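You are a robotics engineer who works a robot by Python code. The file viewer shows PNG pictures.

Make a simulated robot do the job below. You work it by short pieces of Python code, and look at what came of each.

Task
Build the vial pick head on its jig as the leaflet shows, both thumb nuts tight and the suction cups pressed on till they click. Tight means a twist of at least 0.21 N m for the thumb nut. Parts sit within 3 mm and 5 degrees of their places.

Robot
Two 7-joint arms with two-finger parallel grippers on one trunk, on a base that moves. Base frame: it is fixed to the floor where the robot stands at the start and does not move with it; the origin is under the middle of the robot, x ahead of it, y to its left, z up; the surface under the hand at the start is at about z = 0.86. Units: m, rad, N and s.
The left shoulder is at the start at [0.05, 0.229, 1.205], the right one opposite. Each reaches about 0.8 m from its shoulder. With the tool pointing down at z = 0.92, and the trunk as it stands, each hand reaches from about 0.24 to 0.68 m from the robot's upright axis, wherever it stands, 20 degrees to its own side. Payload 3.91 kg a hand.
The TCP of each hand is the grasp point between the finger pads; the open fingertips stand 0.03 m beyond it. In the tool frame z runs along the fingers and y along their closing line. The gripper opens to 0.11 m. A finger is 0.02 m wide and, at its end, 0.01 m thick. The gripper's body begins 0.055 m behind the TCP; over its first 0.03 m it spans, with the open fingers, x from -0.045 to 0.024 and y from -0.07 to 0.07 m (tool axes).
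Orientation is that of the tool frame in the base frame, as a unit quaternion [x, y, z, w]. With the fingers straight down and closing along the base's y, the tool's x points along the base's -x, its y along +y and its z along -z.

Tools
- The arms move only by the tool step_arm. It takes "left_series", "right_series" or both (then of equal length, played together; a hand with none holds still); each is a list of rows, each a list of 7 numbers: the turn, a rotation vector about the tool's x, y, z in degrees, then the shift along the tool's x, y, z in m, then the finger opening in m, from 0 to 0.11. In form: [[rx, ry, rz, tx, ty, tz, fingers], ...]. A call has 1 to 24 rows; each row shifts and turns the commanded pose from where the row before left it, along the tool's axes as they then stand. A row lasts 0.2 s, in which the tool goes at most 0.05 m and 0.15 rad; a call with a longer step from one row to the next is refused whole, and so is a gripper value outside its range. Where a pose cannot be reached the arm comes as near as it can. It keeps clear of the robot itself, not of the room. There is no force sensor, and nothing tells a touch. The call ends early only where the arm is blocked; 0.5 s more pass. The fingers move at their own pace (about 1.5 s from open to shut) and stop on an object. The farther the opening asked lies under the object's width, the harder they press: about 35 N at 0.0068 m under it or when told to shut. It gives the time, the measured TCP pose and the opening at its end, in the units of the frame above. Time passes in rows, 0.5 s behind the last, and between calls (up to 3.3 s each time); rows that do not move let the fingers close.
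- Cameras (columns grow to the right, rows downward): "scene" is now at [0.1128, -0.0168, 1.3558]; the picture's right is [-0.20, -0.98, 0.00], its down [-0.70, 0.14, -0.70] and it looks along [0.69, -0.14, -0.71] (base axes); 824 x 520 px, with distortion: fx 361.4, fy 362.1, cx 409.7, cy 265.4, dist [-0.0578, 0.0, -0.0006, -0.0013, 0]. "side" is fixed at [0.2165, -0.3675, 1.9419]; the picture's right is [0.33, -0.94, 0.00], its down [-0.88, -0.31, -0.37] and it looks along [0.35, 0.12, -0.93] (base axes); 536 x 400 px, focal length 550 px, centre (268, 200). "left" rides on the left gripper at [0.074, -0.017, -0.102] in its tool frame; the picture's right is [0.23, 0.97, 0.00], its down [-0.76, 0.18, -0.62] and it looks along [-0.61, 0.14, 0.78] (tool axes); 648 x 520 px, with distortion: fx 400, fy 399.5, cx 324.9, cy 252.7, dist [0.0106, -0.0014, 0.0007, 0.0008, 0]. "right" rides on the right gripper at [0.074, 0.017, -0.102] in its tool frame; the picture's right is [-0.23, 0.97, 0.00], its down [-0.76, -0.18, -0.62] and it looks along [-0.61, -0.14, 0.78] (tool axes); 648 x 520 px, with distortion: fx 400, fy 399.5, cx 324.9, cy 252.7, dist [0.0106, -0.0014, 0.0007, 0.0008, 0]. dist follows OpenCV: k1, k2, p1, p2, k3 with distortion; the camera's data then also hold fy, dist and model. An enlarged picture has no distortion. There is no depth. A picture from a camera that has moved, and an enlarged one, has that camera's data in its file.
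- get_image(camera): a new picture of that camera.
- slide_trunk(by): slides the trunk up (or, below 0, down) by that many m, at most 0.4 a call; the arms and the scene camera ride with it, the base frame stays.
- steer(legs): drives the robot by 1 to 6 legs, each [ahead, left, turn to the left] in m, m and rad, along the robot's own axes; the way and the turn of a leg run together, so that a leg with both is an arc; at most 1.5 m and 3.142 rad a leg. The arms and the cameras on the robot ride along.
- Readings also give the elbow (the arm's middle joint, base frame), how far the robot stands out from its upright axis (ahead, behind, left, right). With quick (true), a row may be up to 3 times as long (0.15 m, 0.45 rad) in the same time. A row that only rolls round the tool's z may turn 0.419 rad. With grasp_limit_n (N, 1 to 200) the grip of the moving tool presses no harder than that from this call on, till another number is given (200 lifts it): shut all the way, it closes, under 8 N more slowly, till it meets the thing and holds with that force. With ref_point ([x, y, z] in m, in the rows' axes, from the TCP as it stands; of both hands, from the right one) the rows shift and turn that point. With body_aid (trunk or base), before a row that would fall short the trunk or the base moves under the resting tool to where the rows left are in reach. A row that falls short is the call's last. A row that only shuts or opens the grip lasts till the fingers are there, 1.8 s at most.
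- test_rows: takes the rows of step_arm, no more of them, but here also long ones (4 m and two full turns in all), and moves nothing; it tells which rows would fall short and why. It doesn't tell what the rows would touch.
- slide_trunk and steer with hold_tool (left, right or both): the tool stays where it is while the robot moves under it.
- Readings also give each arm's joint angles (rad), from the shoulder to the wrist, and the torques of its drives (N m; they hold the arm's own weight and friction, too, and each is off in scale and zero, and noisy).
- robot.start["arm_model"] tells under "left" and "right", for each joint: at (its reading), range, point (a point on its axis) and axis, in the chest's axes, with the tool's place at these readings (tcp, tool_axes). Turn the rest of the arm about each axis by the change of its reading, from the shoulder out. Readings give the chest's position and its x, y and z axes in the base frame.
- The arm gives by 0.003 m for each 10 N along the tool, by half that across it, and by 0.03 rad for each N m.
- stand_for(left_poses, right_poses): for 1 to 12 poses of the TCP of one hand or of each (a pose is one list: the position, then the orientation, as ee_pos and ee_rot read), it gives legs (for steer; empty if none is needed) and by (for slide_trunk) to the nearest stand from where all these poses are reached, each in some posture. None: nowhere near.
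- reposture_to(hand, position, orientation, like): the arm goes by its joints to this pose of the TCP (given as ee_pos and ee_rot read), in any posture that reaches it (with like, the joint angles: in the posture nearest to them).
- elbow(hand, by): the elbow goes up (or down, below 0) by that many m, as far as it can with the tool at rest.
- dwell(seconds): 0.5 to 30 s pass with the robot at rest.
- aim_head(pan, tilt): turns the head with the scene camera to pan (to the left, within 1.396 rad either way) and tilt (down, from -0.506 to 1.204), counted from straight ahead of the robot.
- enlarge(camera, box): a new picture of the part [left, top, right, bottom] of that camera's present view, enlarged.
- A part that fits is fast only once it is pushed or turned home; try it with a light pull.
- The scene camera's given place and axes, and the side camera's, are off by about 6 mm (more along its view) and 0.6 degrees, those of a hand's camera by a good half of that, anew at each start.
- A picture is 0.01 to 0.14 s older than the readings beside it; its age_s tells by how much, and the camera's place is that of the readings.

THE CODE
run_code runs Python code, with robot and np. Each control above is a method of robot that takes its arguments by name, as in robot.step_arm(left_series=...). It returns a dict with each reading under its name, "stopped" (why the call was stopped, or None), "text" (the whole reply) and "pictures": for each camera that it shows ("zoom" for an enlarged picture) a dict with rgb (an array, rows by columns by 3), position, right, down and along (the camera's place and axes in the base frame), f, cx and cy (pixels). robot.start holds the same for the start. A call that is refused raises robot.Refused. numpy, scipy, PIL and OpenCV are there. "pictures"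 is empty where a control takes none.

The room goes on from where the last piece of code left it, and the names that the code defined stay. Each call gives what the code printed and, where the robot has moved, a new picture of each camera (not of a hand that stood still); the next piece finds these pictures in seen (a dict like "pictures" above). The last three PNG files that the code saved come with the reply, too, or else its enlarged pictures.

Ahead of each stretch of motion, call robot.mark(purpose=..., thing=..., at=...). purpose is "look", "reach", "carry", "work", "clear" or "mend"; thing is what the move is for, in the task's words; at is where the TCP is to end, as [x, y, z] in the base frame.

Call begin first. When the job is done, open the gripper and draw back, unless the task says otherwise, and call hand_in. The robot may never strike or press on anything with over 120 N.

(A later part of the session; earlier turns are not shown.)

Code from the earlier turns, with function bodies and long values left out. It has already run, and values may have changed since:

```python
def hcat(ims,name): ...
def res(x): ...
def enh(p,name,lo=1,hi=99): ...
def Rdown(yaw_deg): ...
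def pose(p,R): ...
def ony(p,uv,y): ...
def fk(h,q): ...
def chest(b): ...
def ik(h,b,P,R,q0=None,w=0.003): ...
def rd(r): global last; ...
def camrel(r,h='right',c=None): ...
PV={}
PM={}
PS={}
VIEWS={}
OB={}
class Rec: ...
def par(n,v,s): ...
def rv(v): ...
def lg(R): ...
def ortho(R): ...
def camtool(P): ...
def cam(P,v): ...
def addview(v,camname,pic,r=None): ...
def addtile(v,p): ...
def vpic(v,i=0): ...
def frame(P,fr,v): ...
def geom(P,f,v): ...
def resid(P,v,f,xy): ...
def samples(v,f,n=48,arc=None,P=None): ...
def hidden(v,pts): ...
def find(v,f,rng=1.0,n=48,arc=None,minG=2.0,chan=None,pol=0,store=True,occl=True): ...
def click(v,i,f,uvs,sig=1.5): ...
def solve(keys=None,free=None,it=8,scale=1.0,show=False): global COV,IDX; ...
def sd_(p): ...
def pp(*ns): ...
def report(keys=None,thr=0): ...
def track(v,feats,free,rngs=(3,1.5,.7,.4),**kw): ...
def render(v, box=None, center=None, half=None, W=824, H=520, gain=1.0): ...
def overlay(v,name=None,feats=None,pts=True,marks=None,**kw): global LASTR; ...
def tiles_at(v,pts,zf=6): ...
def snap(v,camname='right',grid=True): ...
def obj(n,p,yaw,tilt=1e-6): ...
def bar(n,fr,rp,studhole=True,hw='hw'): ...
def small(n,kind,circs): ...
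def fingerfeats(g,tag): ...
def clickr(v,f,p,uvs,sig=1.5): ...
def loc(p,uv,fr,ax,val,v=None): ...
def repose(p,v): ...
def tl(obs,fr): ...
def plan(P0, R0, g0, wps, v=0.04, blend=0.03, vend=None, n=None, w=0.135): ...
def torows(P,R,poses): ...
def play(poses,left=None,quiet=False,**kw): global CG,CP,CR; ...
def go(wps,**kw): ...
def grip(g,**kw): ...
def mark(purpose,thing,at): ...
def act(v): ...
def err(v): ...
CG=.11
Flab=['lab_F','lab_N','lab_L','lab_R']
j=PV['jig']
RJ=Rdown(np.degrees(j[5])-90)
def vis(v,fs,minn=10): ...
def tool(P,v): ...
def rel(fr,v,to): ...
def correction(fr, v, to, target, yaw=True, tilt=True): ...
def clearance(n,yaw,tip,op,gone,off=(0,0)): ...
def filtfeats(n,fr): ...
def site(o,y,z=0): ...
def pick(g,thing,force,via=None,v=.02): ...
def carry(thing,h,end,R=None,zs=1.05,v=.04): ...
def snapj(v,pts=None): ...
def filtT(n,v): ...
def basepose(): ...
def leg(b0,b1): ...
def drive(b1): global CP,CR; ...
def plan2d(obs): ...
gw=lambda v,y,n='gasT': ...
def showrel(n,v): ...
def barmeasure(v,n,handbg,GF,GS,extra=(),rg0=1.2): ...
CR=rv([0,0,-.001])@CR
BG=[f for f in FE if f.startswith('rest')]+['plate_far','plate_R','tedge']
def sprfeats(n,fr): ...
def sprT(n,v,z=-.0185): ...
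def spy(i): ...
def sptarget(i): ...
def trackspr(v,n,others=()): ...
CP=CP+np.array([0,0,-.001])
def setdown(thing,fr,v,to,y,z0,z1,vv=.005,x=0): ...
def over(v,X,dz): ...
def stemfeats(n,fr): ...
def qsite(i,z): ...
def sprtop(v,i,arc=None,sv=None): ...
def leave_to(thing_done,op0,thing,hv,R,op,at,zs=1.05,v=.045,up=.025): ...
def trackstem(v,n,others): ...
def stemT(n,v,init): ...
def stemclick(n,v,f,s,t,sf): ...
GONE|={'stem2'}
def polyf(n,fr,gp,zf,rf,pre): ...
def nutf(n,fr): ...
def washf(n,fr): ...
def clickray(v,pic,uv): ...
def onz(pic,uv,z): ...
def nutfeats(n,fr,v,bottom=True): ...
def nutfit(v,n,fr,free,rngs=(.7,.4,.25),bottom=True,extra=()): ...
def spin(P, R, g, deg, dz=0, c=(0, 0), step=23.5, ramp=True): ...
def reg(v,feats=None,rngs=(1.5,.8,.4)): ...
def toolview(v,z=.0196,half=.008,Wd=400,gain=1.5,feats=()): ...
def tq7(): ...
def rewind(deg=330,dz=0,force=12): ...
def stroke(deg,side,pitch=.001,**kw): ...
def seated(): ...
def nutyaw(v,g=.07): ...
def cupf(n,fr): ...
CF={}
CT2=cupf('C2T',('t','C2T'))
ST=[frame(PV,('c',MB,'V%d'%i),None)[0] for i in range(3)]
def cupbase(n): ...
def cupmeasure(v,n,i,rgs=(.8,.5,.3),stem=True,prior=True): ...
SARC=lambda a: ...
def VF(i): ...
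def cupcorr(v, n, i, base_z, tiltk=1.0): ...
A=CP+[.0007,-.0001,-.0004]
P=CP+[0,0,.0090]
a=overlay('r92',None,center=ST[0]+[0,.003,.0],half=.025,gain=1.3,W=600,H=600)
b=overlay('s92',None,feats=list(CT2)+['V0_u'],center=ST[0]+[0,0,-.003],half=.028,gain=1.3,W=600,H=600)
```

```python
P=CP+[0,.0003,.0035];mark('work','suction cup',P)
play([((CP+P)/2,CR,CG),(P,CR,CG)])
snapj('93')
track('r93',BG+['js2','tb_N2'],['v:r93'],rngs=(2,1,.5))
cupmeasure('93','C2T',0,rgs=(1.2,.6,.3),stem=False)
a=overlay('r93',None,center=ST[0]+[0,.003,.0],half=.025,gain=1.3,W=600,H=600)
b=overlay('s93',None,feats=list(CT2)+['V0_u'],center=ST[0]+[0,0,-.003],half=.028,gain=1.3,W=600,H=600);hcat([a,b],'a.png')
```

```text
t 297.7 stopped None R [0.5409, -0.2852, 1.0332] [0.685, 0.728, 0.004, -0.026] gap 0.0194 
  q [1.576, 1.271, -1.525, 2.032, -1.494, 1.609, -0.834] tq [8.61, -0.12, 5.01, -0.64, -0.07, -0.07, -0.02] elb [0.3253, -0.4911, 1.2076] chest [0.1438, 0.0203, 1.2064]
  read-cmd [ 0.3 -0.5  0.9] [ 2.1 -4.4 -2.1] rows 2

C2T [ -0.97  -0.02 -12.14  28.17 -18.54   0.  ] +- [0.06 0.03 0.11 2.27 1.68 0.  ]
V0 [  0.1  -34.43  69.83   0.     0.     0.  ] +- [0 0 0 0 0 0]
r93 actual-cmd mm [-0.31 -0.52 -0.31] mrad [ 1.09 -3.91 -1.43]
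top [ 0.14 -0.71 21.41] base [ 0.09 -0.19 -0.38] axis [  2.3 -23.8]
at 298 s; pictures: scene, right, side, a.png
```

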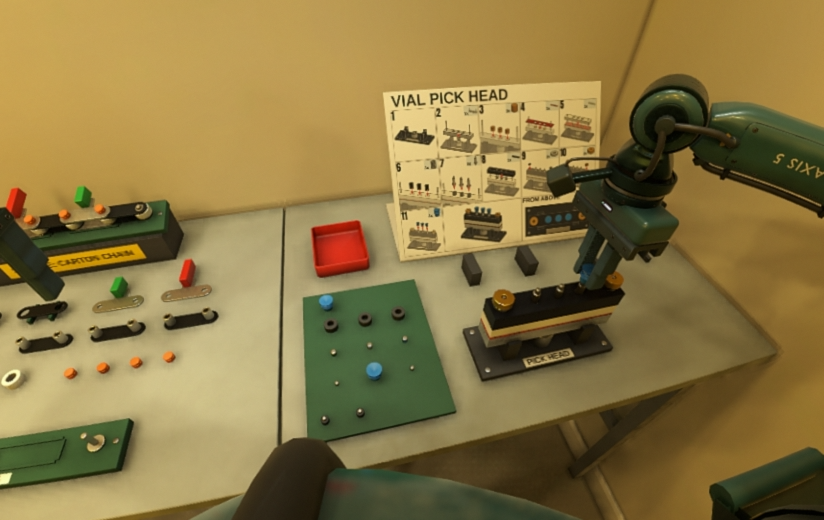

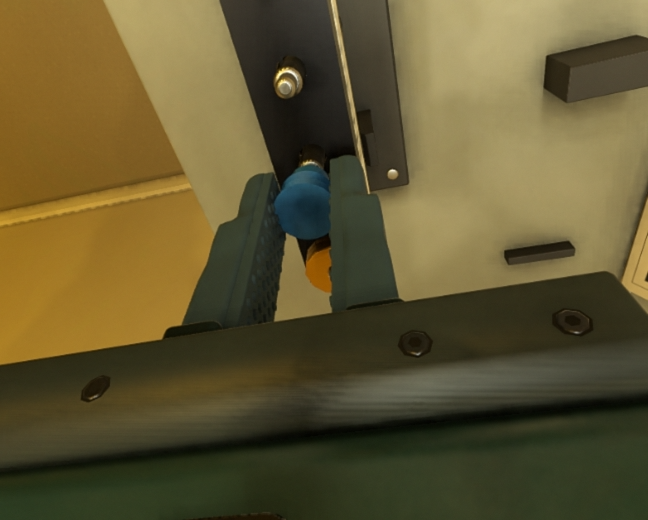

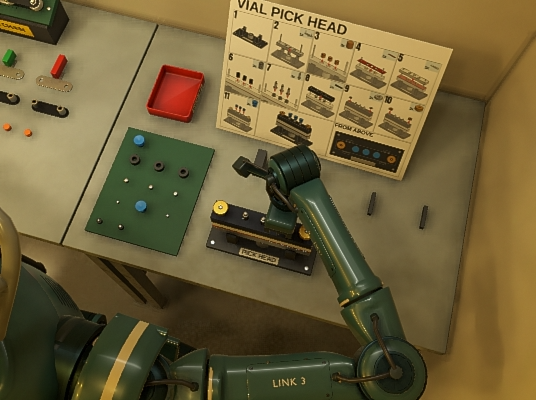

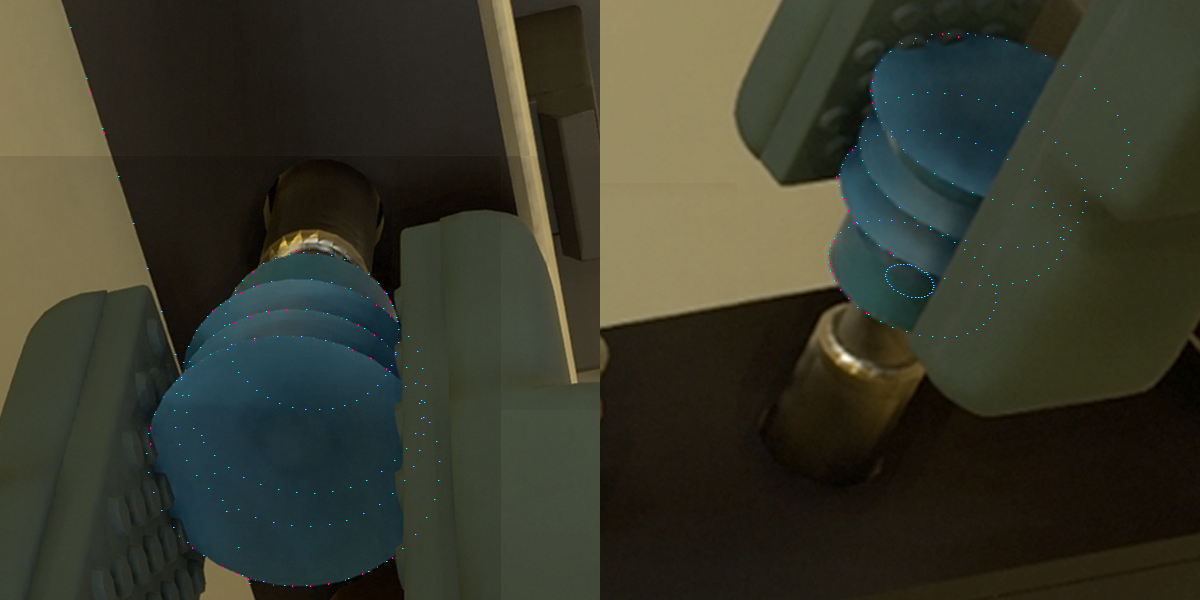

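```python
Pu,R1=cupcorr('r93','C2T',0,.008);Pd,_=cupcorr('r93','C2T',0,-.0055)
Pu+=[0,-.0003,0];Pd+=[0,-.0005,.0008]
mark('mend','suction cup',Pu);go([(Pu,R1,CG)],v=.005,quiet=True)
snapj('94')
track('r94',BG+['js2','tb_N2'],['v:r94'],rngs=(2,1,.5))
cupmeasure('94','C2T',0,rgs=(1.2,.6,.3),stem=False)
PM['V0']=PV['V0'].copy();track('s94',['V0_u'],['V0'],rngs=(.8,.4));pp('V0')
a=overlay('r94',None,center=ST[0]+[0,.003,.005],half=.025,gain=1.3,W=600,H=600)
b=overlay('s94',None,feats=list(CT2)+['V0_u'],center=ST[0]+[0,0,.003],half=.028,gain=1.3,W=600,H=600);hcat([a,b],'a.png')
hcat([overlay(v,None,feats=[],center=ST[0]+[0,0,-.011],half=.012,gain=1.8,W=300,H=400) for v in('s91','s92','s93','s94')],'b.png')
```

```text
C2T [ -0.96  -0.02 -12.18  26.59 -20.63   0.  ] +- [0.06 0.03 0.11 2.26 1.55 0.  ]
V0 [  0.1  -34.43  69.83   0.     0.     0.  ] +- [0 0 0 0 0 0]
r94 actual-cmd mm [ 0.25 -0.74 -1.14] mrad [ 1.25 -4.74 -2.27]
top [ 0.54 -0.56 28.93] base [ 0.53 -0.6   7.13] axis [0.8 2. ]
V0 [ -0.   -34.05  69.73   0.     0.     0.  ] +- [0.27 0.3  0.34 0.   0.   0.  ]
at 298 s; pictures: scene, right, side, a.png, b.png
```

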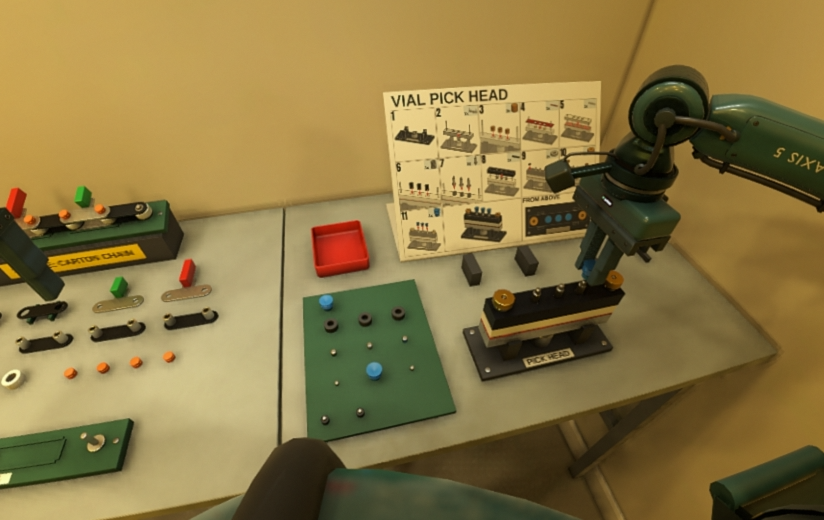

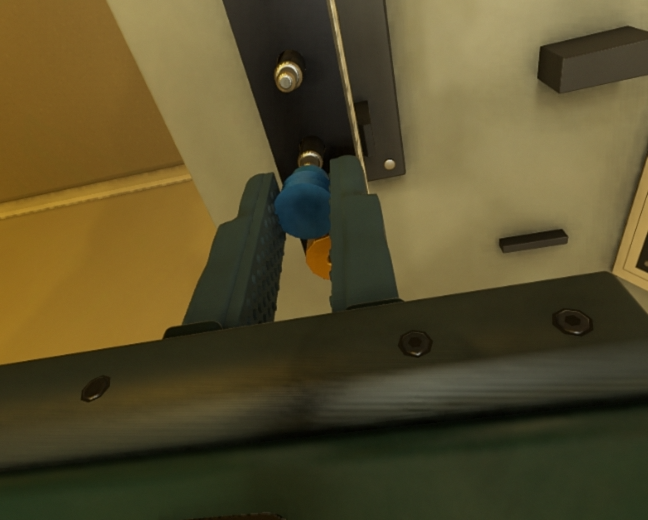

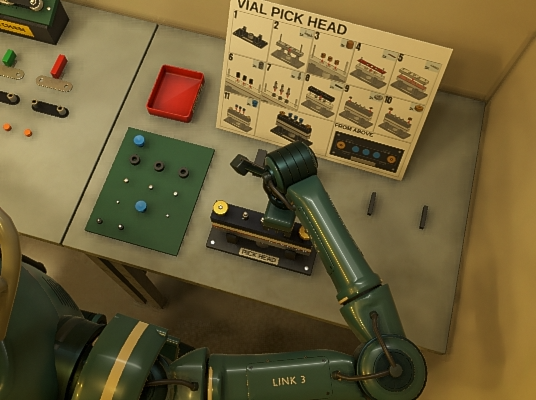

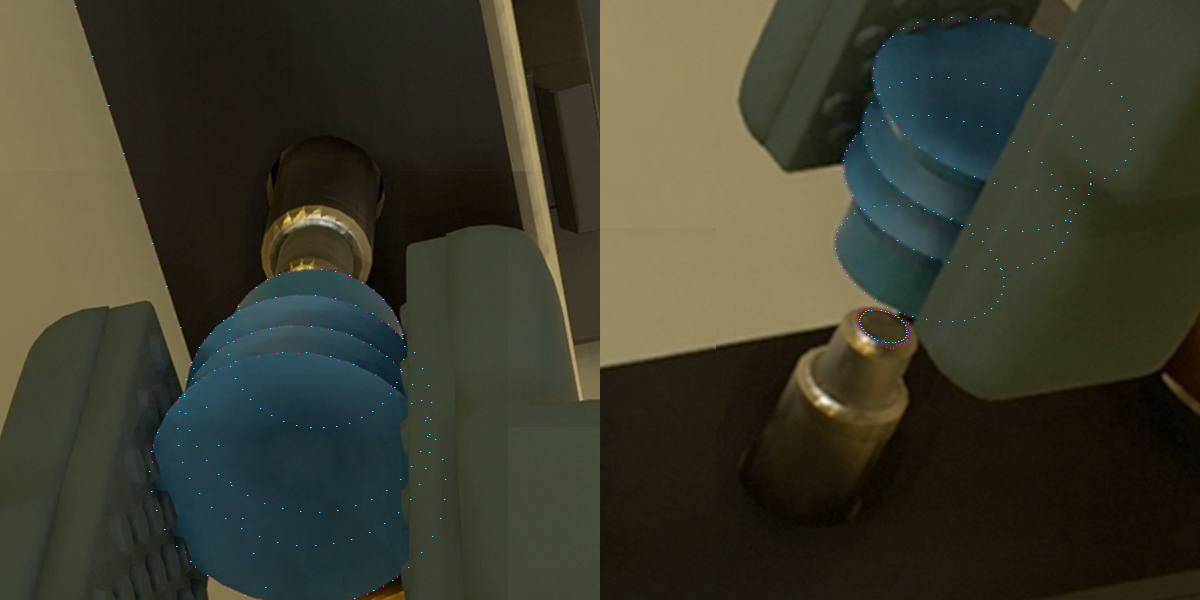

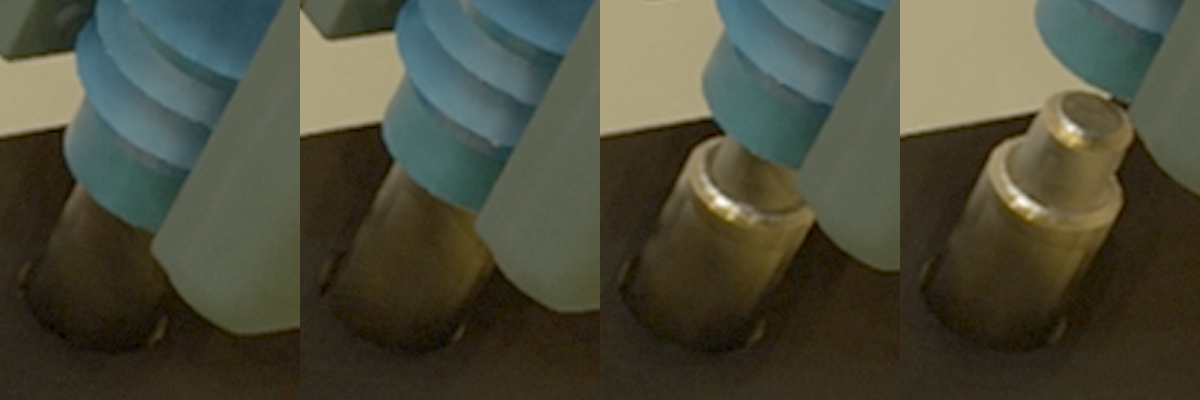

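```python
P,R1=cupcorr('r94','C2T',0,-.0072,0);P+=[-.0001,-.0006,0];print(P-CP)
A=np.r_[P[:2],CP[2]-.005];mark('work','suction cup',P)
go([(A,CR,CG),(P,CR,CG)],v=.004,vend=2,blend=.001)
def cupcheck(v,n,i,show=True,ref=None):
    snapj(v);track('r'+v,ref or BG+['js2','tb_N2'],['v:r'+v],rngs=(2,1,.5));o=cupmeasure(v,n,i,rgs=(1.2,.6,.3),stem=False)
    a=overlay('r'+v,None,center=ST[i]+[0,.003,.0],half=.025,gain=1.3,W=500,H=500)
    b=overlay('s'+v,None,feats=[n+'_r',n+'_c','V%d_u'%i],center=ST[i]+[0,0,-.003],half=.024,gain=1.5,W=500,H=500);hcat([a,b],'a.png');return o
cupcheck('95','C2T',0)
```

```text
[-0.0008  0.0003 -0.0144]
t 299.8 stopped None R [0.5389, -0.2843, 1.0261] [0.686, 0.728, -0.003, -0.018] gap 0.0194 
  q [1.564, 1.264, -1.531, 2.044, -1.524, 1.609, -0.815] tq [7.84, 1.03, 4.78, 0.08, -0.15, -0.06, 0.01] elb [0.3225, -0.4943, 1.2076] chest [0.1436, 0.0204, 1.2064]
  read-cmd [-0.7 -0.6 -0.2] [ 4.6 -2.8 -3.2] rows 6

C2T [ -0.95  -0.02 -12.17  27.3  -18.94   0.  ] +- [0.06 0.03 0.11 2.26 1.54 0.  ]
V0 [ -0.   -34.05  69.73   0.     0.     0.  ] +- [0 0 0 0 0 0]
r95 actual-cmd mm [-0.25 -0.46 -0.14] mrad [ 1.59 -4.42 -1.67]
top [-0.61 -0.25 15.61] base [-0.62 -0.25 -6.19] axis [ 0.4 -0.1]
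at 300 s; pictures: scene, right, side, a.png
```

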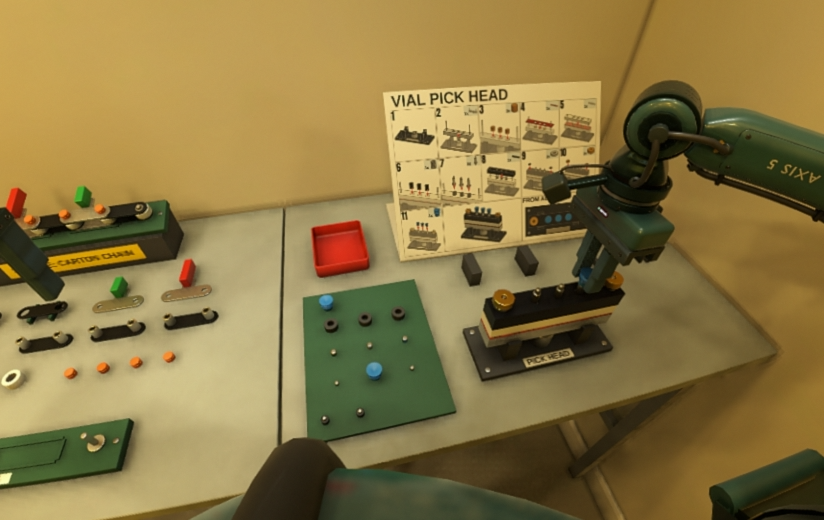

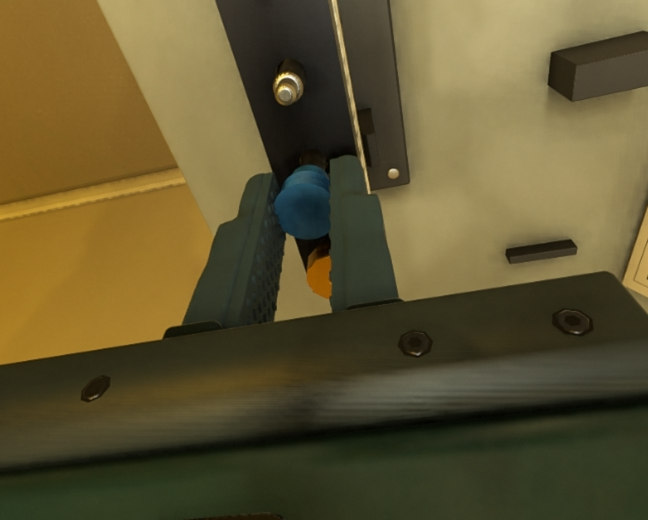

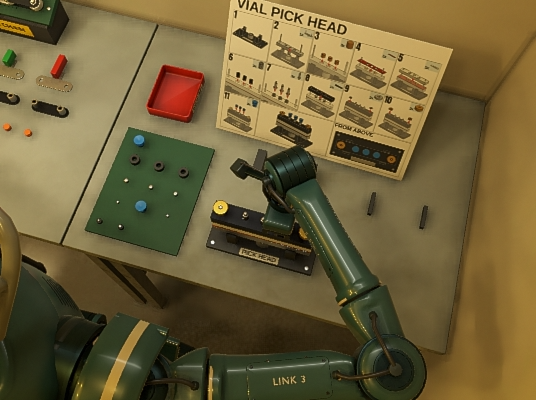

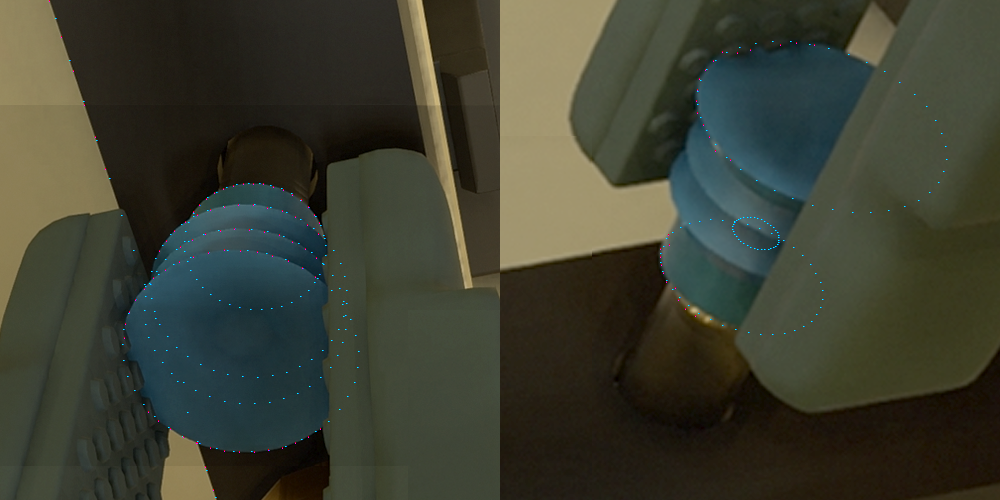

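```python
P=CP+[.0004,.0001,-.0068];mark('work','suction cup',P)
play([(CP+(P-CP)*k,CR,CG) for k in(.35,.7,1)])
cupcheck('96','C2T',0)
```

```text
t 300.9 stopped None R [0.5403, -0.2846, 1.0248] [0.686, 0.728, -0.002, -0.016] gap 0.0194 
  q [1.559, 1.262, -1.529, 2.042, -1.529, 1.602, -0.815] tq [4.03, 0.75, 1.85, -0.89, -0.27, -0.25, -0.05] elb [0.3235, -0.4925, 1.2043] chest [0.1424, 0.0219, 1.2068]
  read-cmd [ 0.3 -1.   5.3] [ 3.3 -7.1 -3.2] rows 3

C2T [ -0.97  -0.03 -12.15  27.7  -19.39   0.  ] +- [0.06 0.03 0.11 2.24 1.53 0.  ]
V0 [ -0.   -34.05  69.73   0.     0.     0.  ] +- [0 0 0 0 0 0]
r96 actual-cmd mm [-0.2   0.09  5.34] mrad [ 1.47 -8.64 -1.53]
top [-0.08  0.39 14.31] base [ 0.01  0.37 -7.49] axis [-4.3  0.7]
at 301 s; pictures: scene, side, a.png
```

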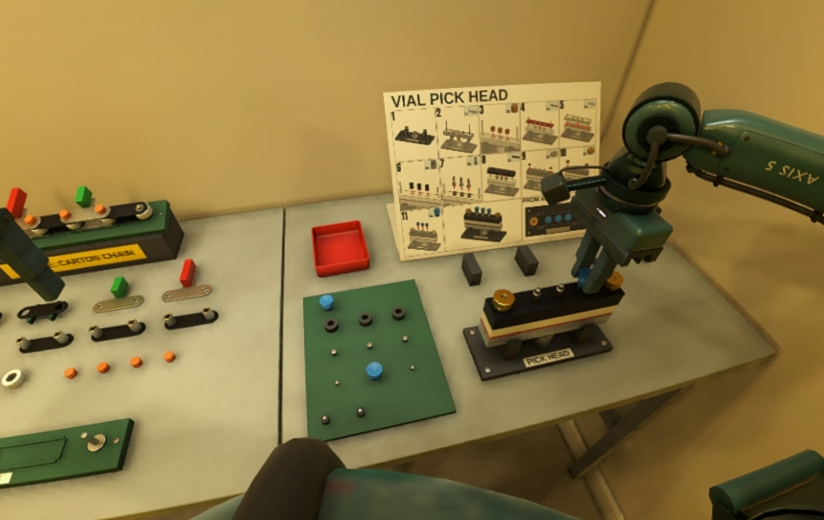

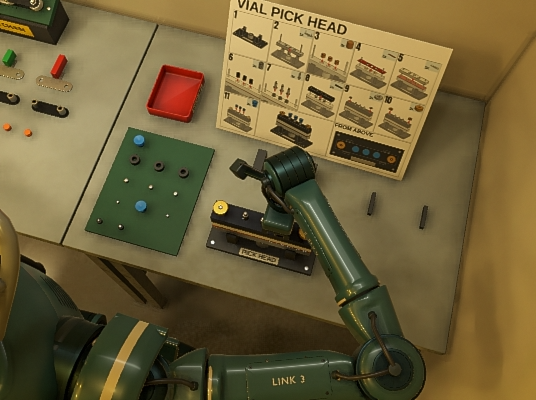

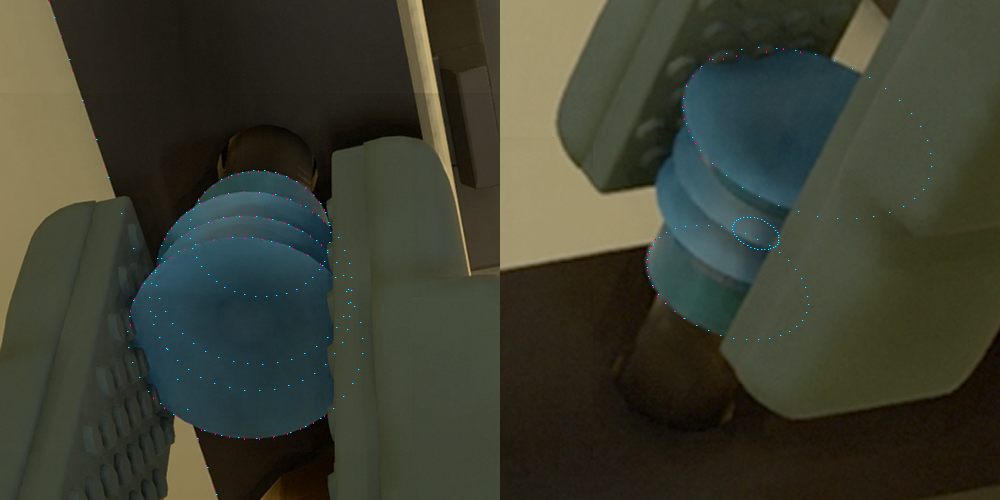

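```python
P=CP+[0,0,.0084];mark('work','suction cup',P)
play([(CP+[0,0,.004],CR,CG),(CP+[0,0,.007],CR,CG),(P,CR,CG)])
cupcheck('97','C2T',0)
```

```text
t 301.8 stopped None R [0.541, -0.2835, 1.0267] [0.685, 0.728, -0.003, -0.017] gap 0.0194 
  q [1.607, 1.26, -1.578, 2.042, -1.515, 1.597, -0.813] tq [8.82, -0.19, 5.24, -0.78, -0.09, -0.11, -0.08] elb [0.3286, -0.4904, 1.2128] chest [0.145, 0.0214, 1.2073]
  read-cmd [ 1.   0.1 -1.2] [ 3.2 -4.3 -1.7] rows 3

C2T [ -0.99  -0.01 -12.1   26.89 -19.45   0.  ] +- [0.06 0.03 0.11 2.25 1.53 0.  ]
V0 [ -0.   -34.05  69.73   0.     0.     0.  ] +- [0 0 0 0 0 0]
r97 actual-cmd mm [ 0.01  0.14 -0.6 ] mrad [ 1.77 -5.1  -1.67]
top [ 0.1   0.45 16.83] base [ 0.1   0.44 -4.97] axis [0.1 0.3]
at 302 s; pictures: scene, side, a.png
```

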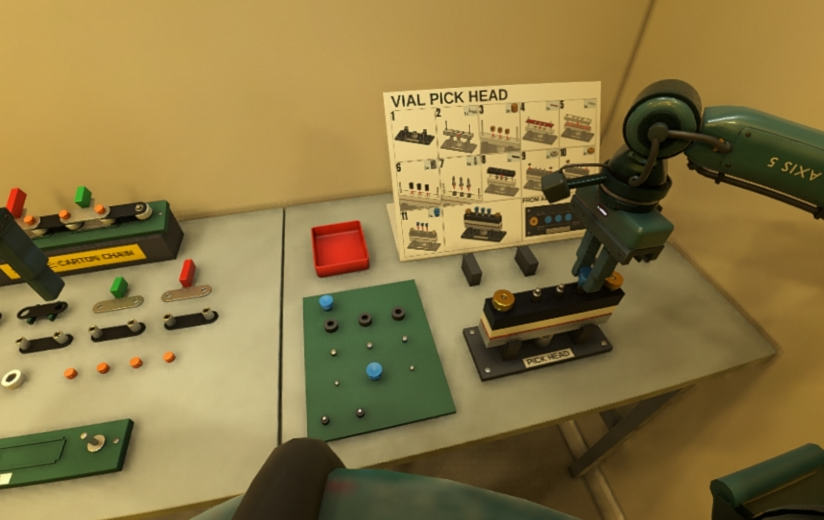

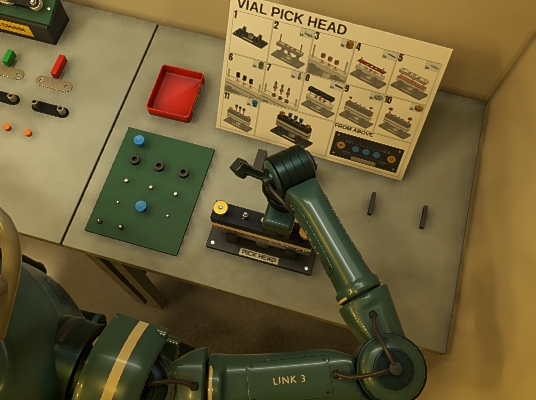

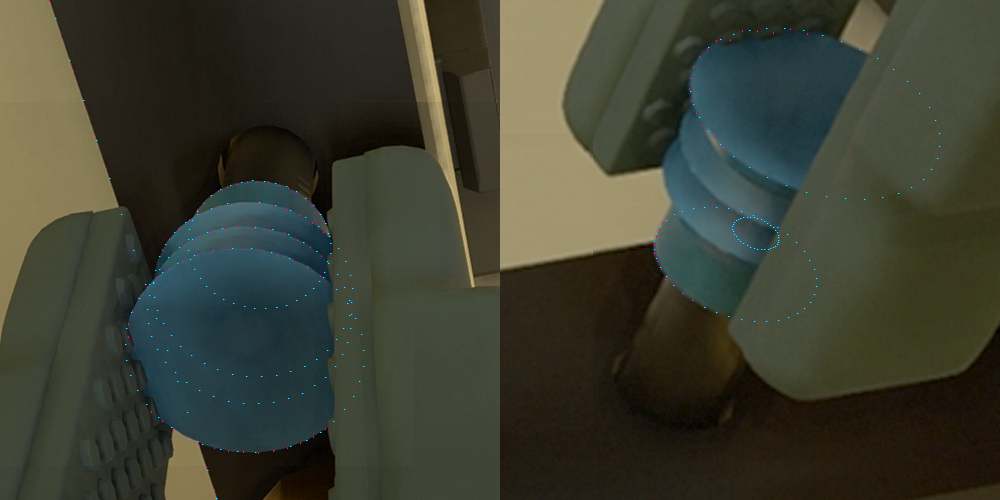

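```python
ims=[]
for k in range(4):
    P=CP+[0,0,.0011];mark('work','suction cup',P);play([(P,CR,CG)],quiet=True)
    v='98%s'%'abcd'[k];top,b=cupcheck(v,'C2T',0);dz=(tool(PV,'r'+v)[0]-CP)[2];print('== base %.2f defl %.2f'%(b[2]*1000,dz*1000),last['right_joint torques'])
    ims.append(overlay('s'+v,None,feats=[],center=ST[0]+[0,0,-.008],half=.012,gain=1.8,W=300,H=400))
    if dz<-.0016:break
hcat(ims,'b.png')
```

```text
C2T [ -0.98  -0.02 -12.13  27.06 -19.79   0.  ] +- [0.06 0.03 0.11 2.25 1.53 0.  ]
V0 [ -0.   -34.05  69.73   0.     0.     0.  ] +- [0 0 0 0 0 0]
r98a actual-cmd mm [-0.07  0.1  -1.54] mrad [ 1.97 -3.6  -1.6 ]
top [ 0.    0.41 16.95] base [-0.03  0.4  -4.85] axis [1.4 0.4]
== base -4.85 defl -1.54 [9.89, -0.31, 5.9, -0.75, -0.13, 0.05, -0.05]

C2T [ -0.97  -0.02 -12.15  26.99 -19.74   0.  ] +- [0.06 0.03 0.11 2.25 1.53 0.  ]
V0 [ -0.   -34.05  69.73   0.     0.     0.  ] +- [0 0 0 0 0 0]
r98b actual-cmd mm [-0.01  0.08 -2.62] mrad [ 2.28 -2.76 -1.57]
top [ 0.05  0.38 16.96] base [-0.    0.38 -4.84] axis [ 2.3 -0. ]
== base -4.84 defl -2.62 [11.45, 0.67, 6.9, -0.55, -0.05, 0.19, 0.03]
at 303 s; pictures: scene, side, a.png, b.png
```

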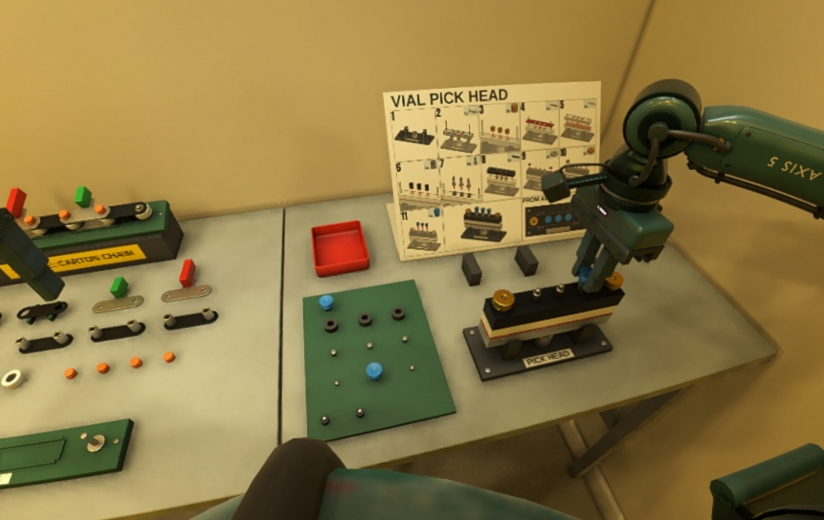

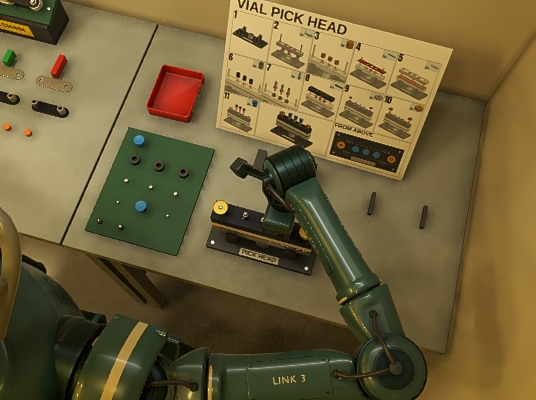

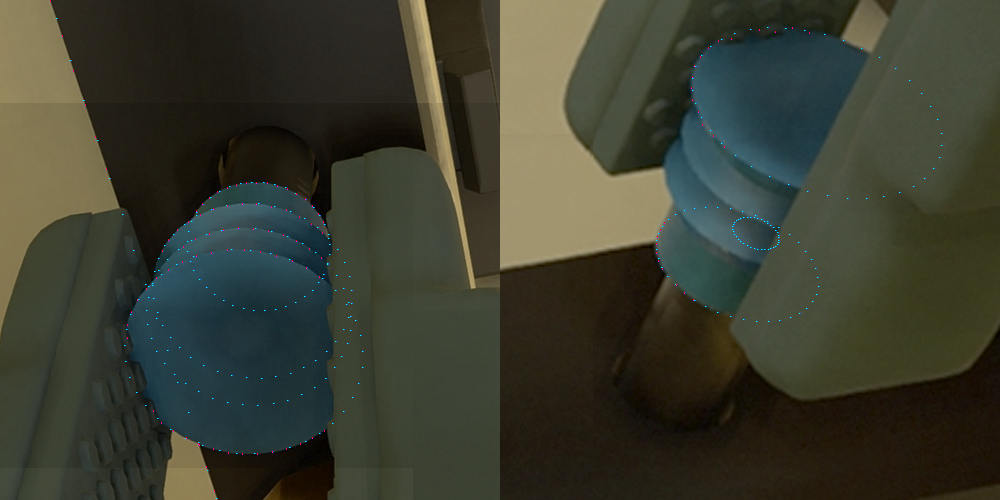

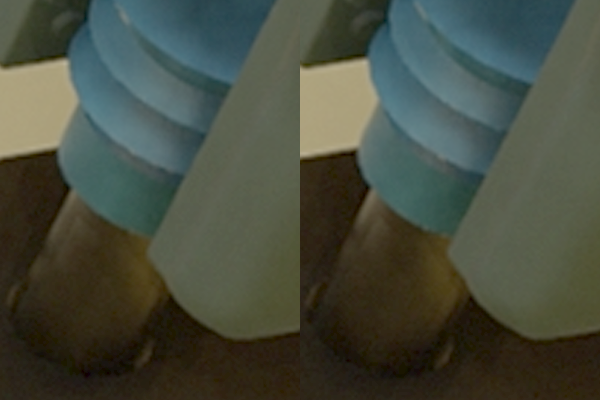

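```python
def cup_leave(i,yaw):
    c=np.r_[PV['C%d'%i][:2],.9039];R=Rdown(yaw)
    mark('clear','suction cup',np.r_[CP[:2],1.062])
    P=CP-[0,0,LET];play([(P,CR,CG),(P,CR,CG),(P,CR,.031)],quiet=True)
    hv=np.r_[c[:2],.932];mark('reach','suction cup',c)
    go([(np.r_[CP[:2],CP[2]+.024],CR,.031),(np.r_[CP[:2],1.066],CR,.031),(np.r_[hv[:2],1.066],R,.031),(hv,R,.031)],blend=[.005,.015,.08],v=.045)
LET=.0046
cup_leave(1,-86.4)
snap('r99')
track('r99',CF[1],['v:r99'],rngs=(2,1,.4));err('r99');report([k for k in OB if k[0]=='r99'])
overlay('r99','a.png',center=PV['C1'][:3]-[0,0,.005],half=.04,gain=1.3)
def scenejig(v):
    snap('s'+v,'scene');VIEWS['s'+v]['toolview']='r'+v
    tiles_at('s'+v,[j[:3]+[-.03,.085,-.02],j[:3]+[-.03,-.06,-.02],site('ma',.07,.05),site('ma',-.07,.05),site('ma',0,.06)])
    track('s'+v,['js0','js1','js3']+Flab,['v:s'+v],rngs=(2,1,.5))
scenejig('99')
for i in range(3):
    par('K%d'%i,[0,0,.0144,0,0,0],[.001,.001,.002,.03,.03,1e-6]);cupf('K%d'%i,('c',VF(i),'K%d'%i))
overlay('s99','b.png',feats=['K0_r','K0_c','V1_u','V2_u'],center=site('ma',0,.06),half=.07,gain=1.4,W=1000,H=600)
```

```text
t 306.6 stopped None R [0.5164, 0.0097, 0.9325] [0.685, 0.728, 0.0, 0.002] gap 0.0312 
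  q [1.456, 0.354, -1.733, 1.88, -1.738, 1.415, -0.047] tq [12.47, 0.34, 5.25, 0.44, -0.21, -0.08, -0.03] elb [0.4998, -0.2846, 1.1721] chest [0.1444, 0.0196, 1.2095]
  read-cmd [ 0.1 -0.2  0.5] [-2.7 -2.9 -2. ] rows 12
r99 actual-cmd mm [ 0.18  0.12 -0.8 ] mrad [-3.   -2.23 -2.04]
r99/C1_r n48 0.3 in97%; r99/C1_a n12 0.4 in100%; r99/C1_b n18 0.3 in100%; r99/C1_c n17 0.2 in82%;
at 307 s; pictures: scene, right, side, a.png, b.png
```

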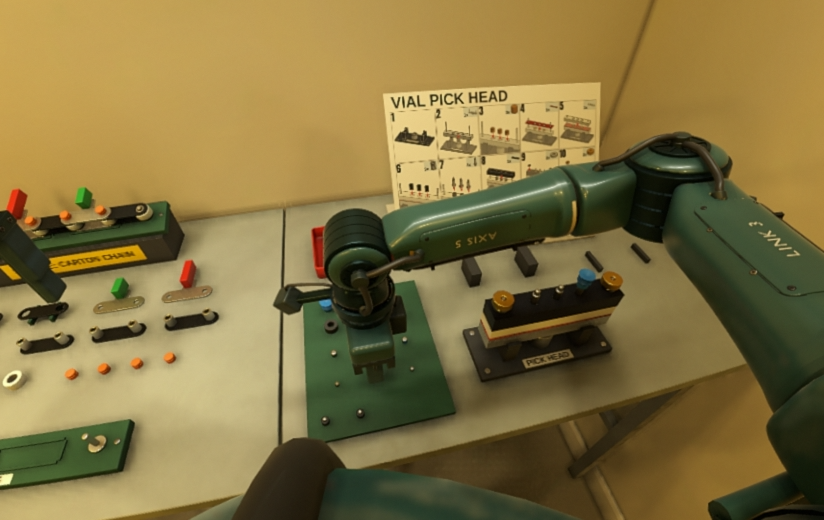

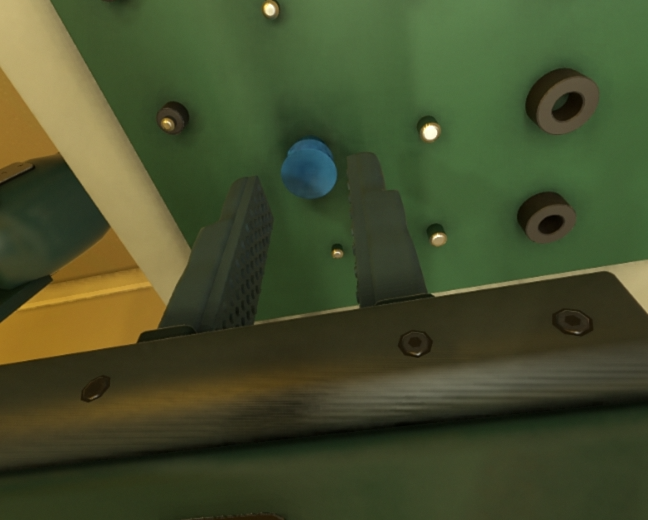

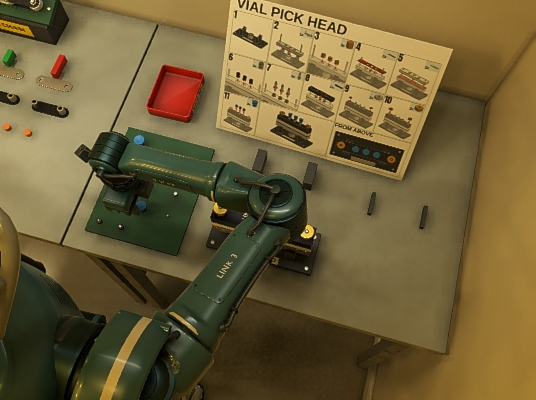

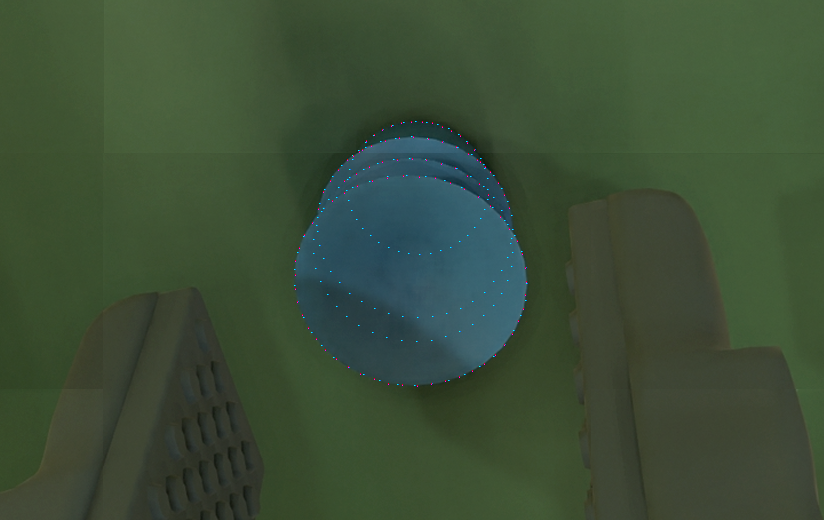

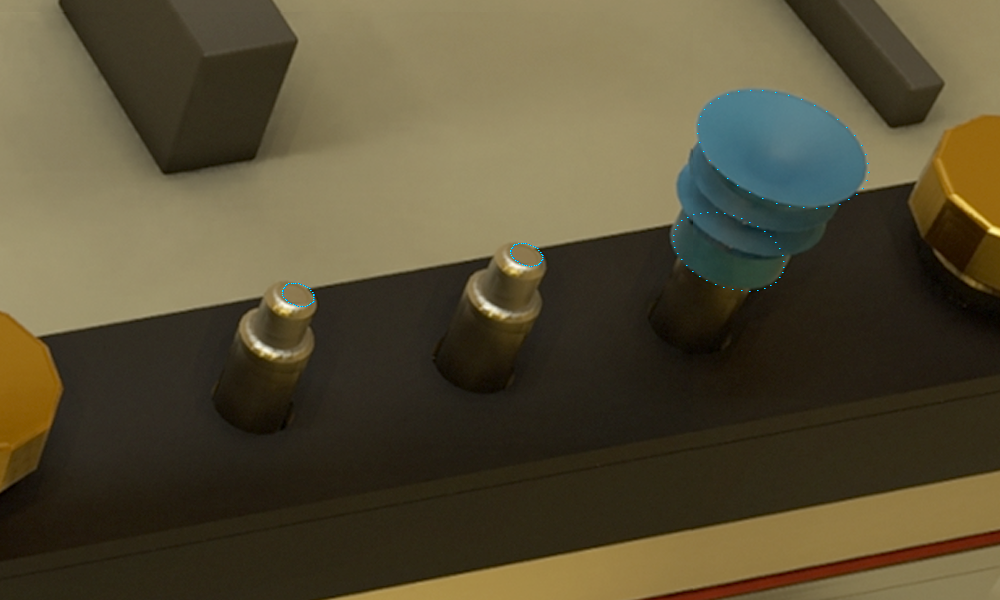

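```python
def cup_pick(v,i,k,vv):
    n='C%dT'%i;g=over(v,PV['C%d'%i][:3],.0135);pick(g,'suction cup',22,v=.012)
    snap('r'+vv);par(n,[0,0,-.0135,0,0,0],[.002,.0005,.001,.03,.05,1e-6]);CT=cupf(n,('t',n))
    track('r'+vv,CT,[n],rngs=(1.5,.7,.3));pp(n);report([q for q in OB if q[0]=='r'+vv]);assert .017<last['right_finger_gap']<.023
    off=RJ@np.diag([-1.,1,-1])@np.r_[cupbase(n)[:2],0]
    h=np.r_[ST[k][:2]-off[:2],1.057]
    carry('suction cup',h,np.r_[h[:2],1.026],zs=1.066,v=.045);GONE.add('cup%d'%i);return CT
CT1=cup_pick('r99',1,1,'100')
snapj('101')
track('r101',CT1,['C1T'],rngs=(1.2,.6,.3));pp('C1T')
track('r101',BG+['js2','tb_N2'],['v:r101'],rngs=(2,1,.5))
PV['V1'][:3]=PM['V1'][:3]=[0,0,.0699];PS['V1'][:3]=[.0007,.0007,.0004]
cupmeasure('101','C1T',1)
a=overlay('r101',None,center=ST[1]+[0,.003,.01],half=.025,gain=1.3,W=600,H=700)
b=overlay('s101',None,center=ST[1]+[0,0,.018],half=.028,gain=1.3,W=600,H=700);hcat([a,b],'a.png')
```

```text
t 308.6 stopped None R [0.5177, 0.0106, 0.9033] [0.685, 0.728, 0.0, 0.001] gap 0.0194 
  q [1.408, 0.344, -1.77, 1.85, -1.792, 1.375, -0.054] tq [12.69, 0.26, 5.21, 0.75, -0.09, 0.0, -0.03] elb [0.5004, -0.2779, 1.1581] chest [0.1444, 0.0196, 1.2095]
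  read-cmd [ 1.5  0.7 -0.7] [-1.4 -1.5 -2. ] rows 1
C1T [  0.11  -0.06 -13.51  13.16   3.92   0.  ] +- [0.08 0.04 0.15 2.34 1.66 0.  ]
r100/C1T_r n30 0.4 in90%; r100/C1T_a n11 0.1 in100%; r100/C1T_b n14 0.2 in100%; r100/C1T_c n17 0.3 in100%; 
t 311.2 stopped None R [0.5371, -0.2483, 1.0578] [0.685, 0.728, 0.0, 0.001] gap 0.0194 
  q [1.648, 1.18, -1.524, 2.096, -1.489, 1.66, -0.675] tq [9.32, -0.42, 5.01, -0.87, -0.13, 0.03, -0.03] elb [0.3478, -0.4792, 1.2175] chest [0.1443, 0.0191, 1.2075]
  read-cmd [0.2 0.3 0.8] [-1.4 -1.5 -2. ] rows 11
C1T [  0.16  -0.07 -13.58  14.23   6.91   0.  ] +- [0.08 0.04 0.15 2.34 1.66 0.  ]
s101/V1_u n38 1.4 in76%; 
C1T [  0.07  -0.03 -13.41  13.9    5.73   0.  ] +- [0.06 0.03 0.12 2.19 1.55 0.  ]
V1 [-0.07 -0.31 69.82  0.    0.    0.  ] +- [0.05 0.12 0.14 0.   0.   0.  ]
r101 actual-cmd mm [-0.16 -0.33 -0.67] mrad [-2.37 -1.92 -2.31]
top [-0.83  0.02 44.44] base [-0.49  0.1  22.65] axis [-15.6  -3.3]
at 311 s; pictures: scene, right, side, a.png
```

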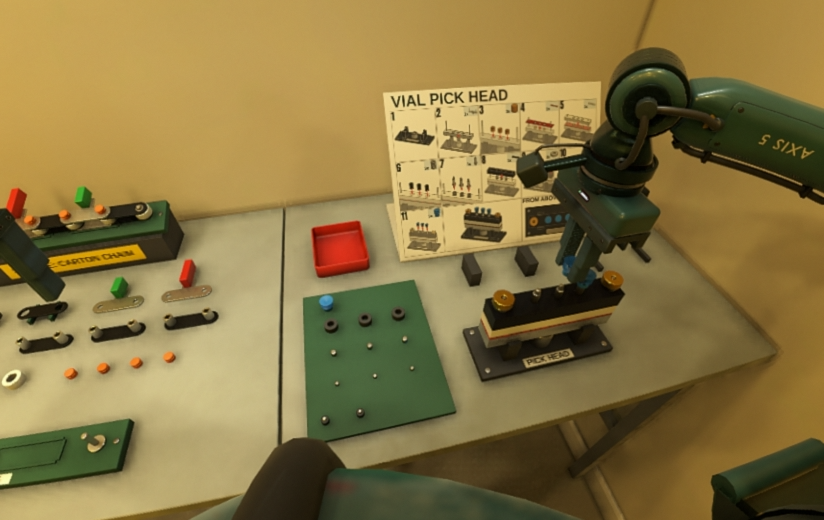

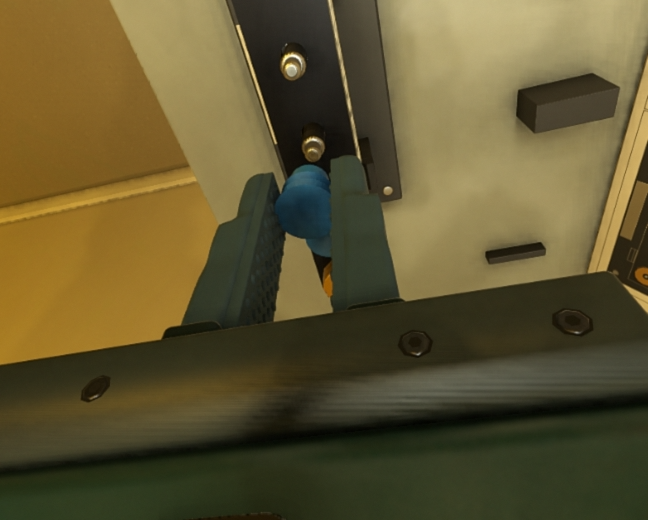

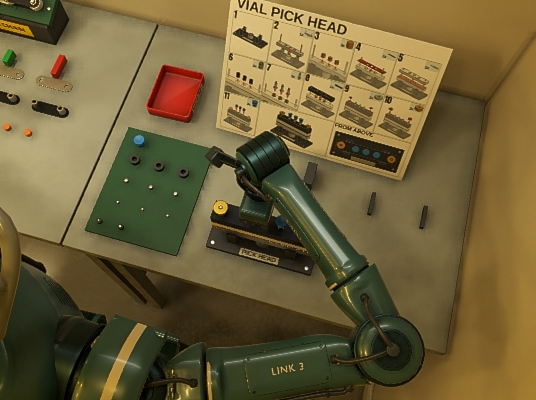

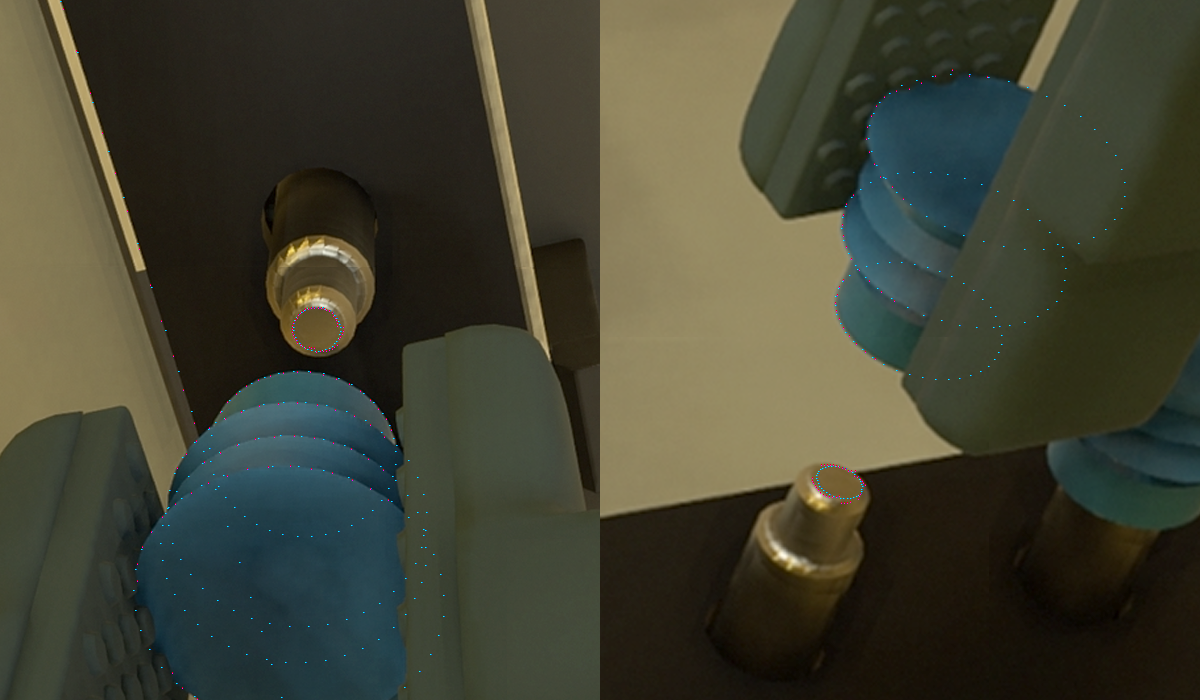

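```python
def cup_enter(v,n,k):
    P1,R1=cupcorr(v,n,k,.003);P1=P1+np.array([.2,.3,.3])*(tool(PV,v)[0]-CP);P2=P1-[0,0,.0065];print(P1-CP)
    mark('carry','suction cup',P2)
    ps=plan(CP,CR,CG,[(P1,R1,CG)],v=.009,vend=2)+[(P1-[0,0,z],R1,CG) for z in(.0022,.0045,.0065)];play(ps)
cup_enter('r101','C1T',1)
cupcheck('102','C1T',1)
```

```text
[ 0.001  -0.     -0.0198]
t 313.1 stopped None R [0.539, -0.2493, 1.0301] [0.685, 0.728, -0.005, -0.006] gap 0.0194 
  q [1.59, 1.176, -1.55, 2.087, -1.532, 1.609, -0.686] tq [9.59, 0.24, 5.18, -0.38, -0.02, 0.01, -0.01] elb [0.3486, -0.4808, 1.2085] chest [0.1443, 0.019, 1.2075]
  read-cmd [ 1.1 -0.7 -0.6] [ 5.1  0.2 -2.1] rows 7

C1T [  0.06  -0.04 -13.38  14.57   7.69   0.  ] +- [0.06 0.03 0.11 2.19 1.58 0.  ]
V1 [-0.07 -0.31 69.82  0.    0.    0.  ] +- [0 0 0 0 0 0]
r102 actual-cmd mm [-0.04 -0.64 -1.31] mrad [ 4.84 -0.6  -2.44]
top [ 0.04 -0.31 17.49] base [ 0.03 -0.11 -4.31] axis [ 0.3 -9.3]
at 313 s; pictures: scene, right, side, a.png
```

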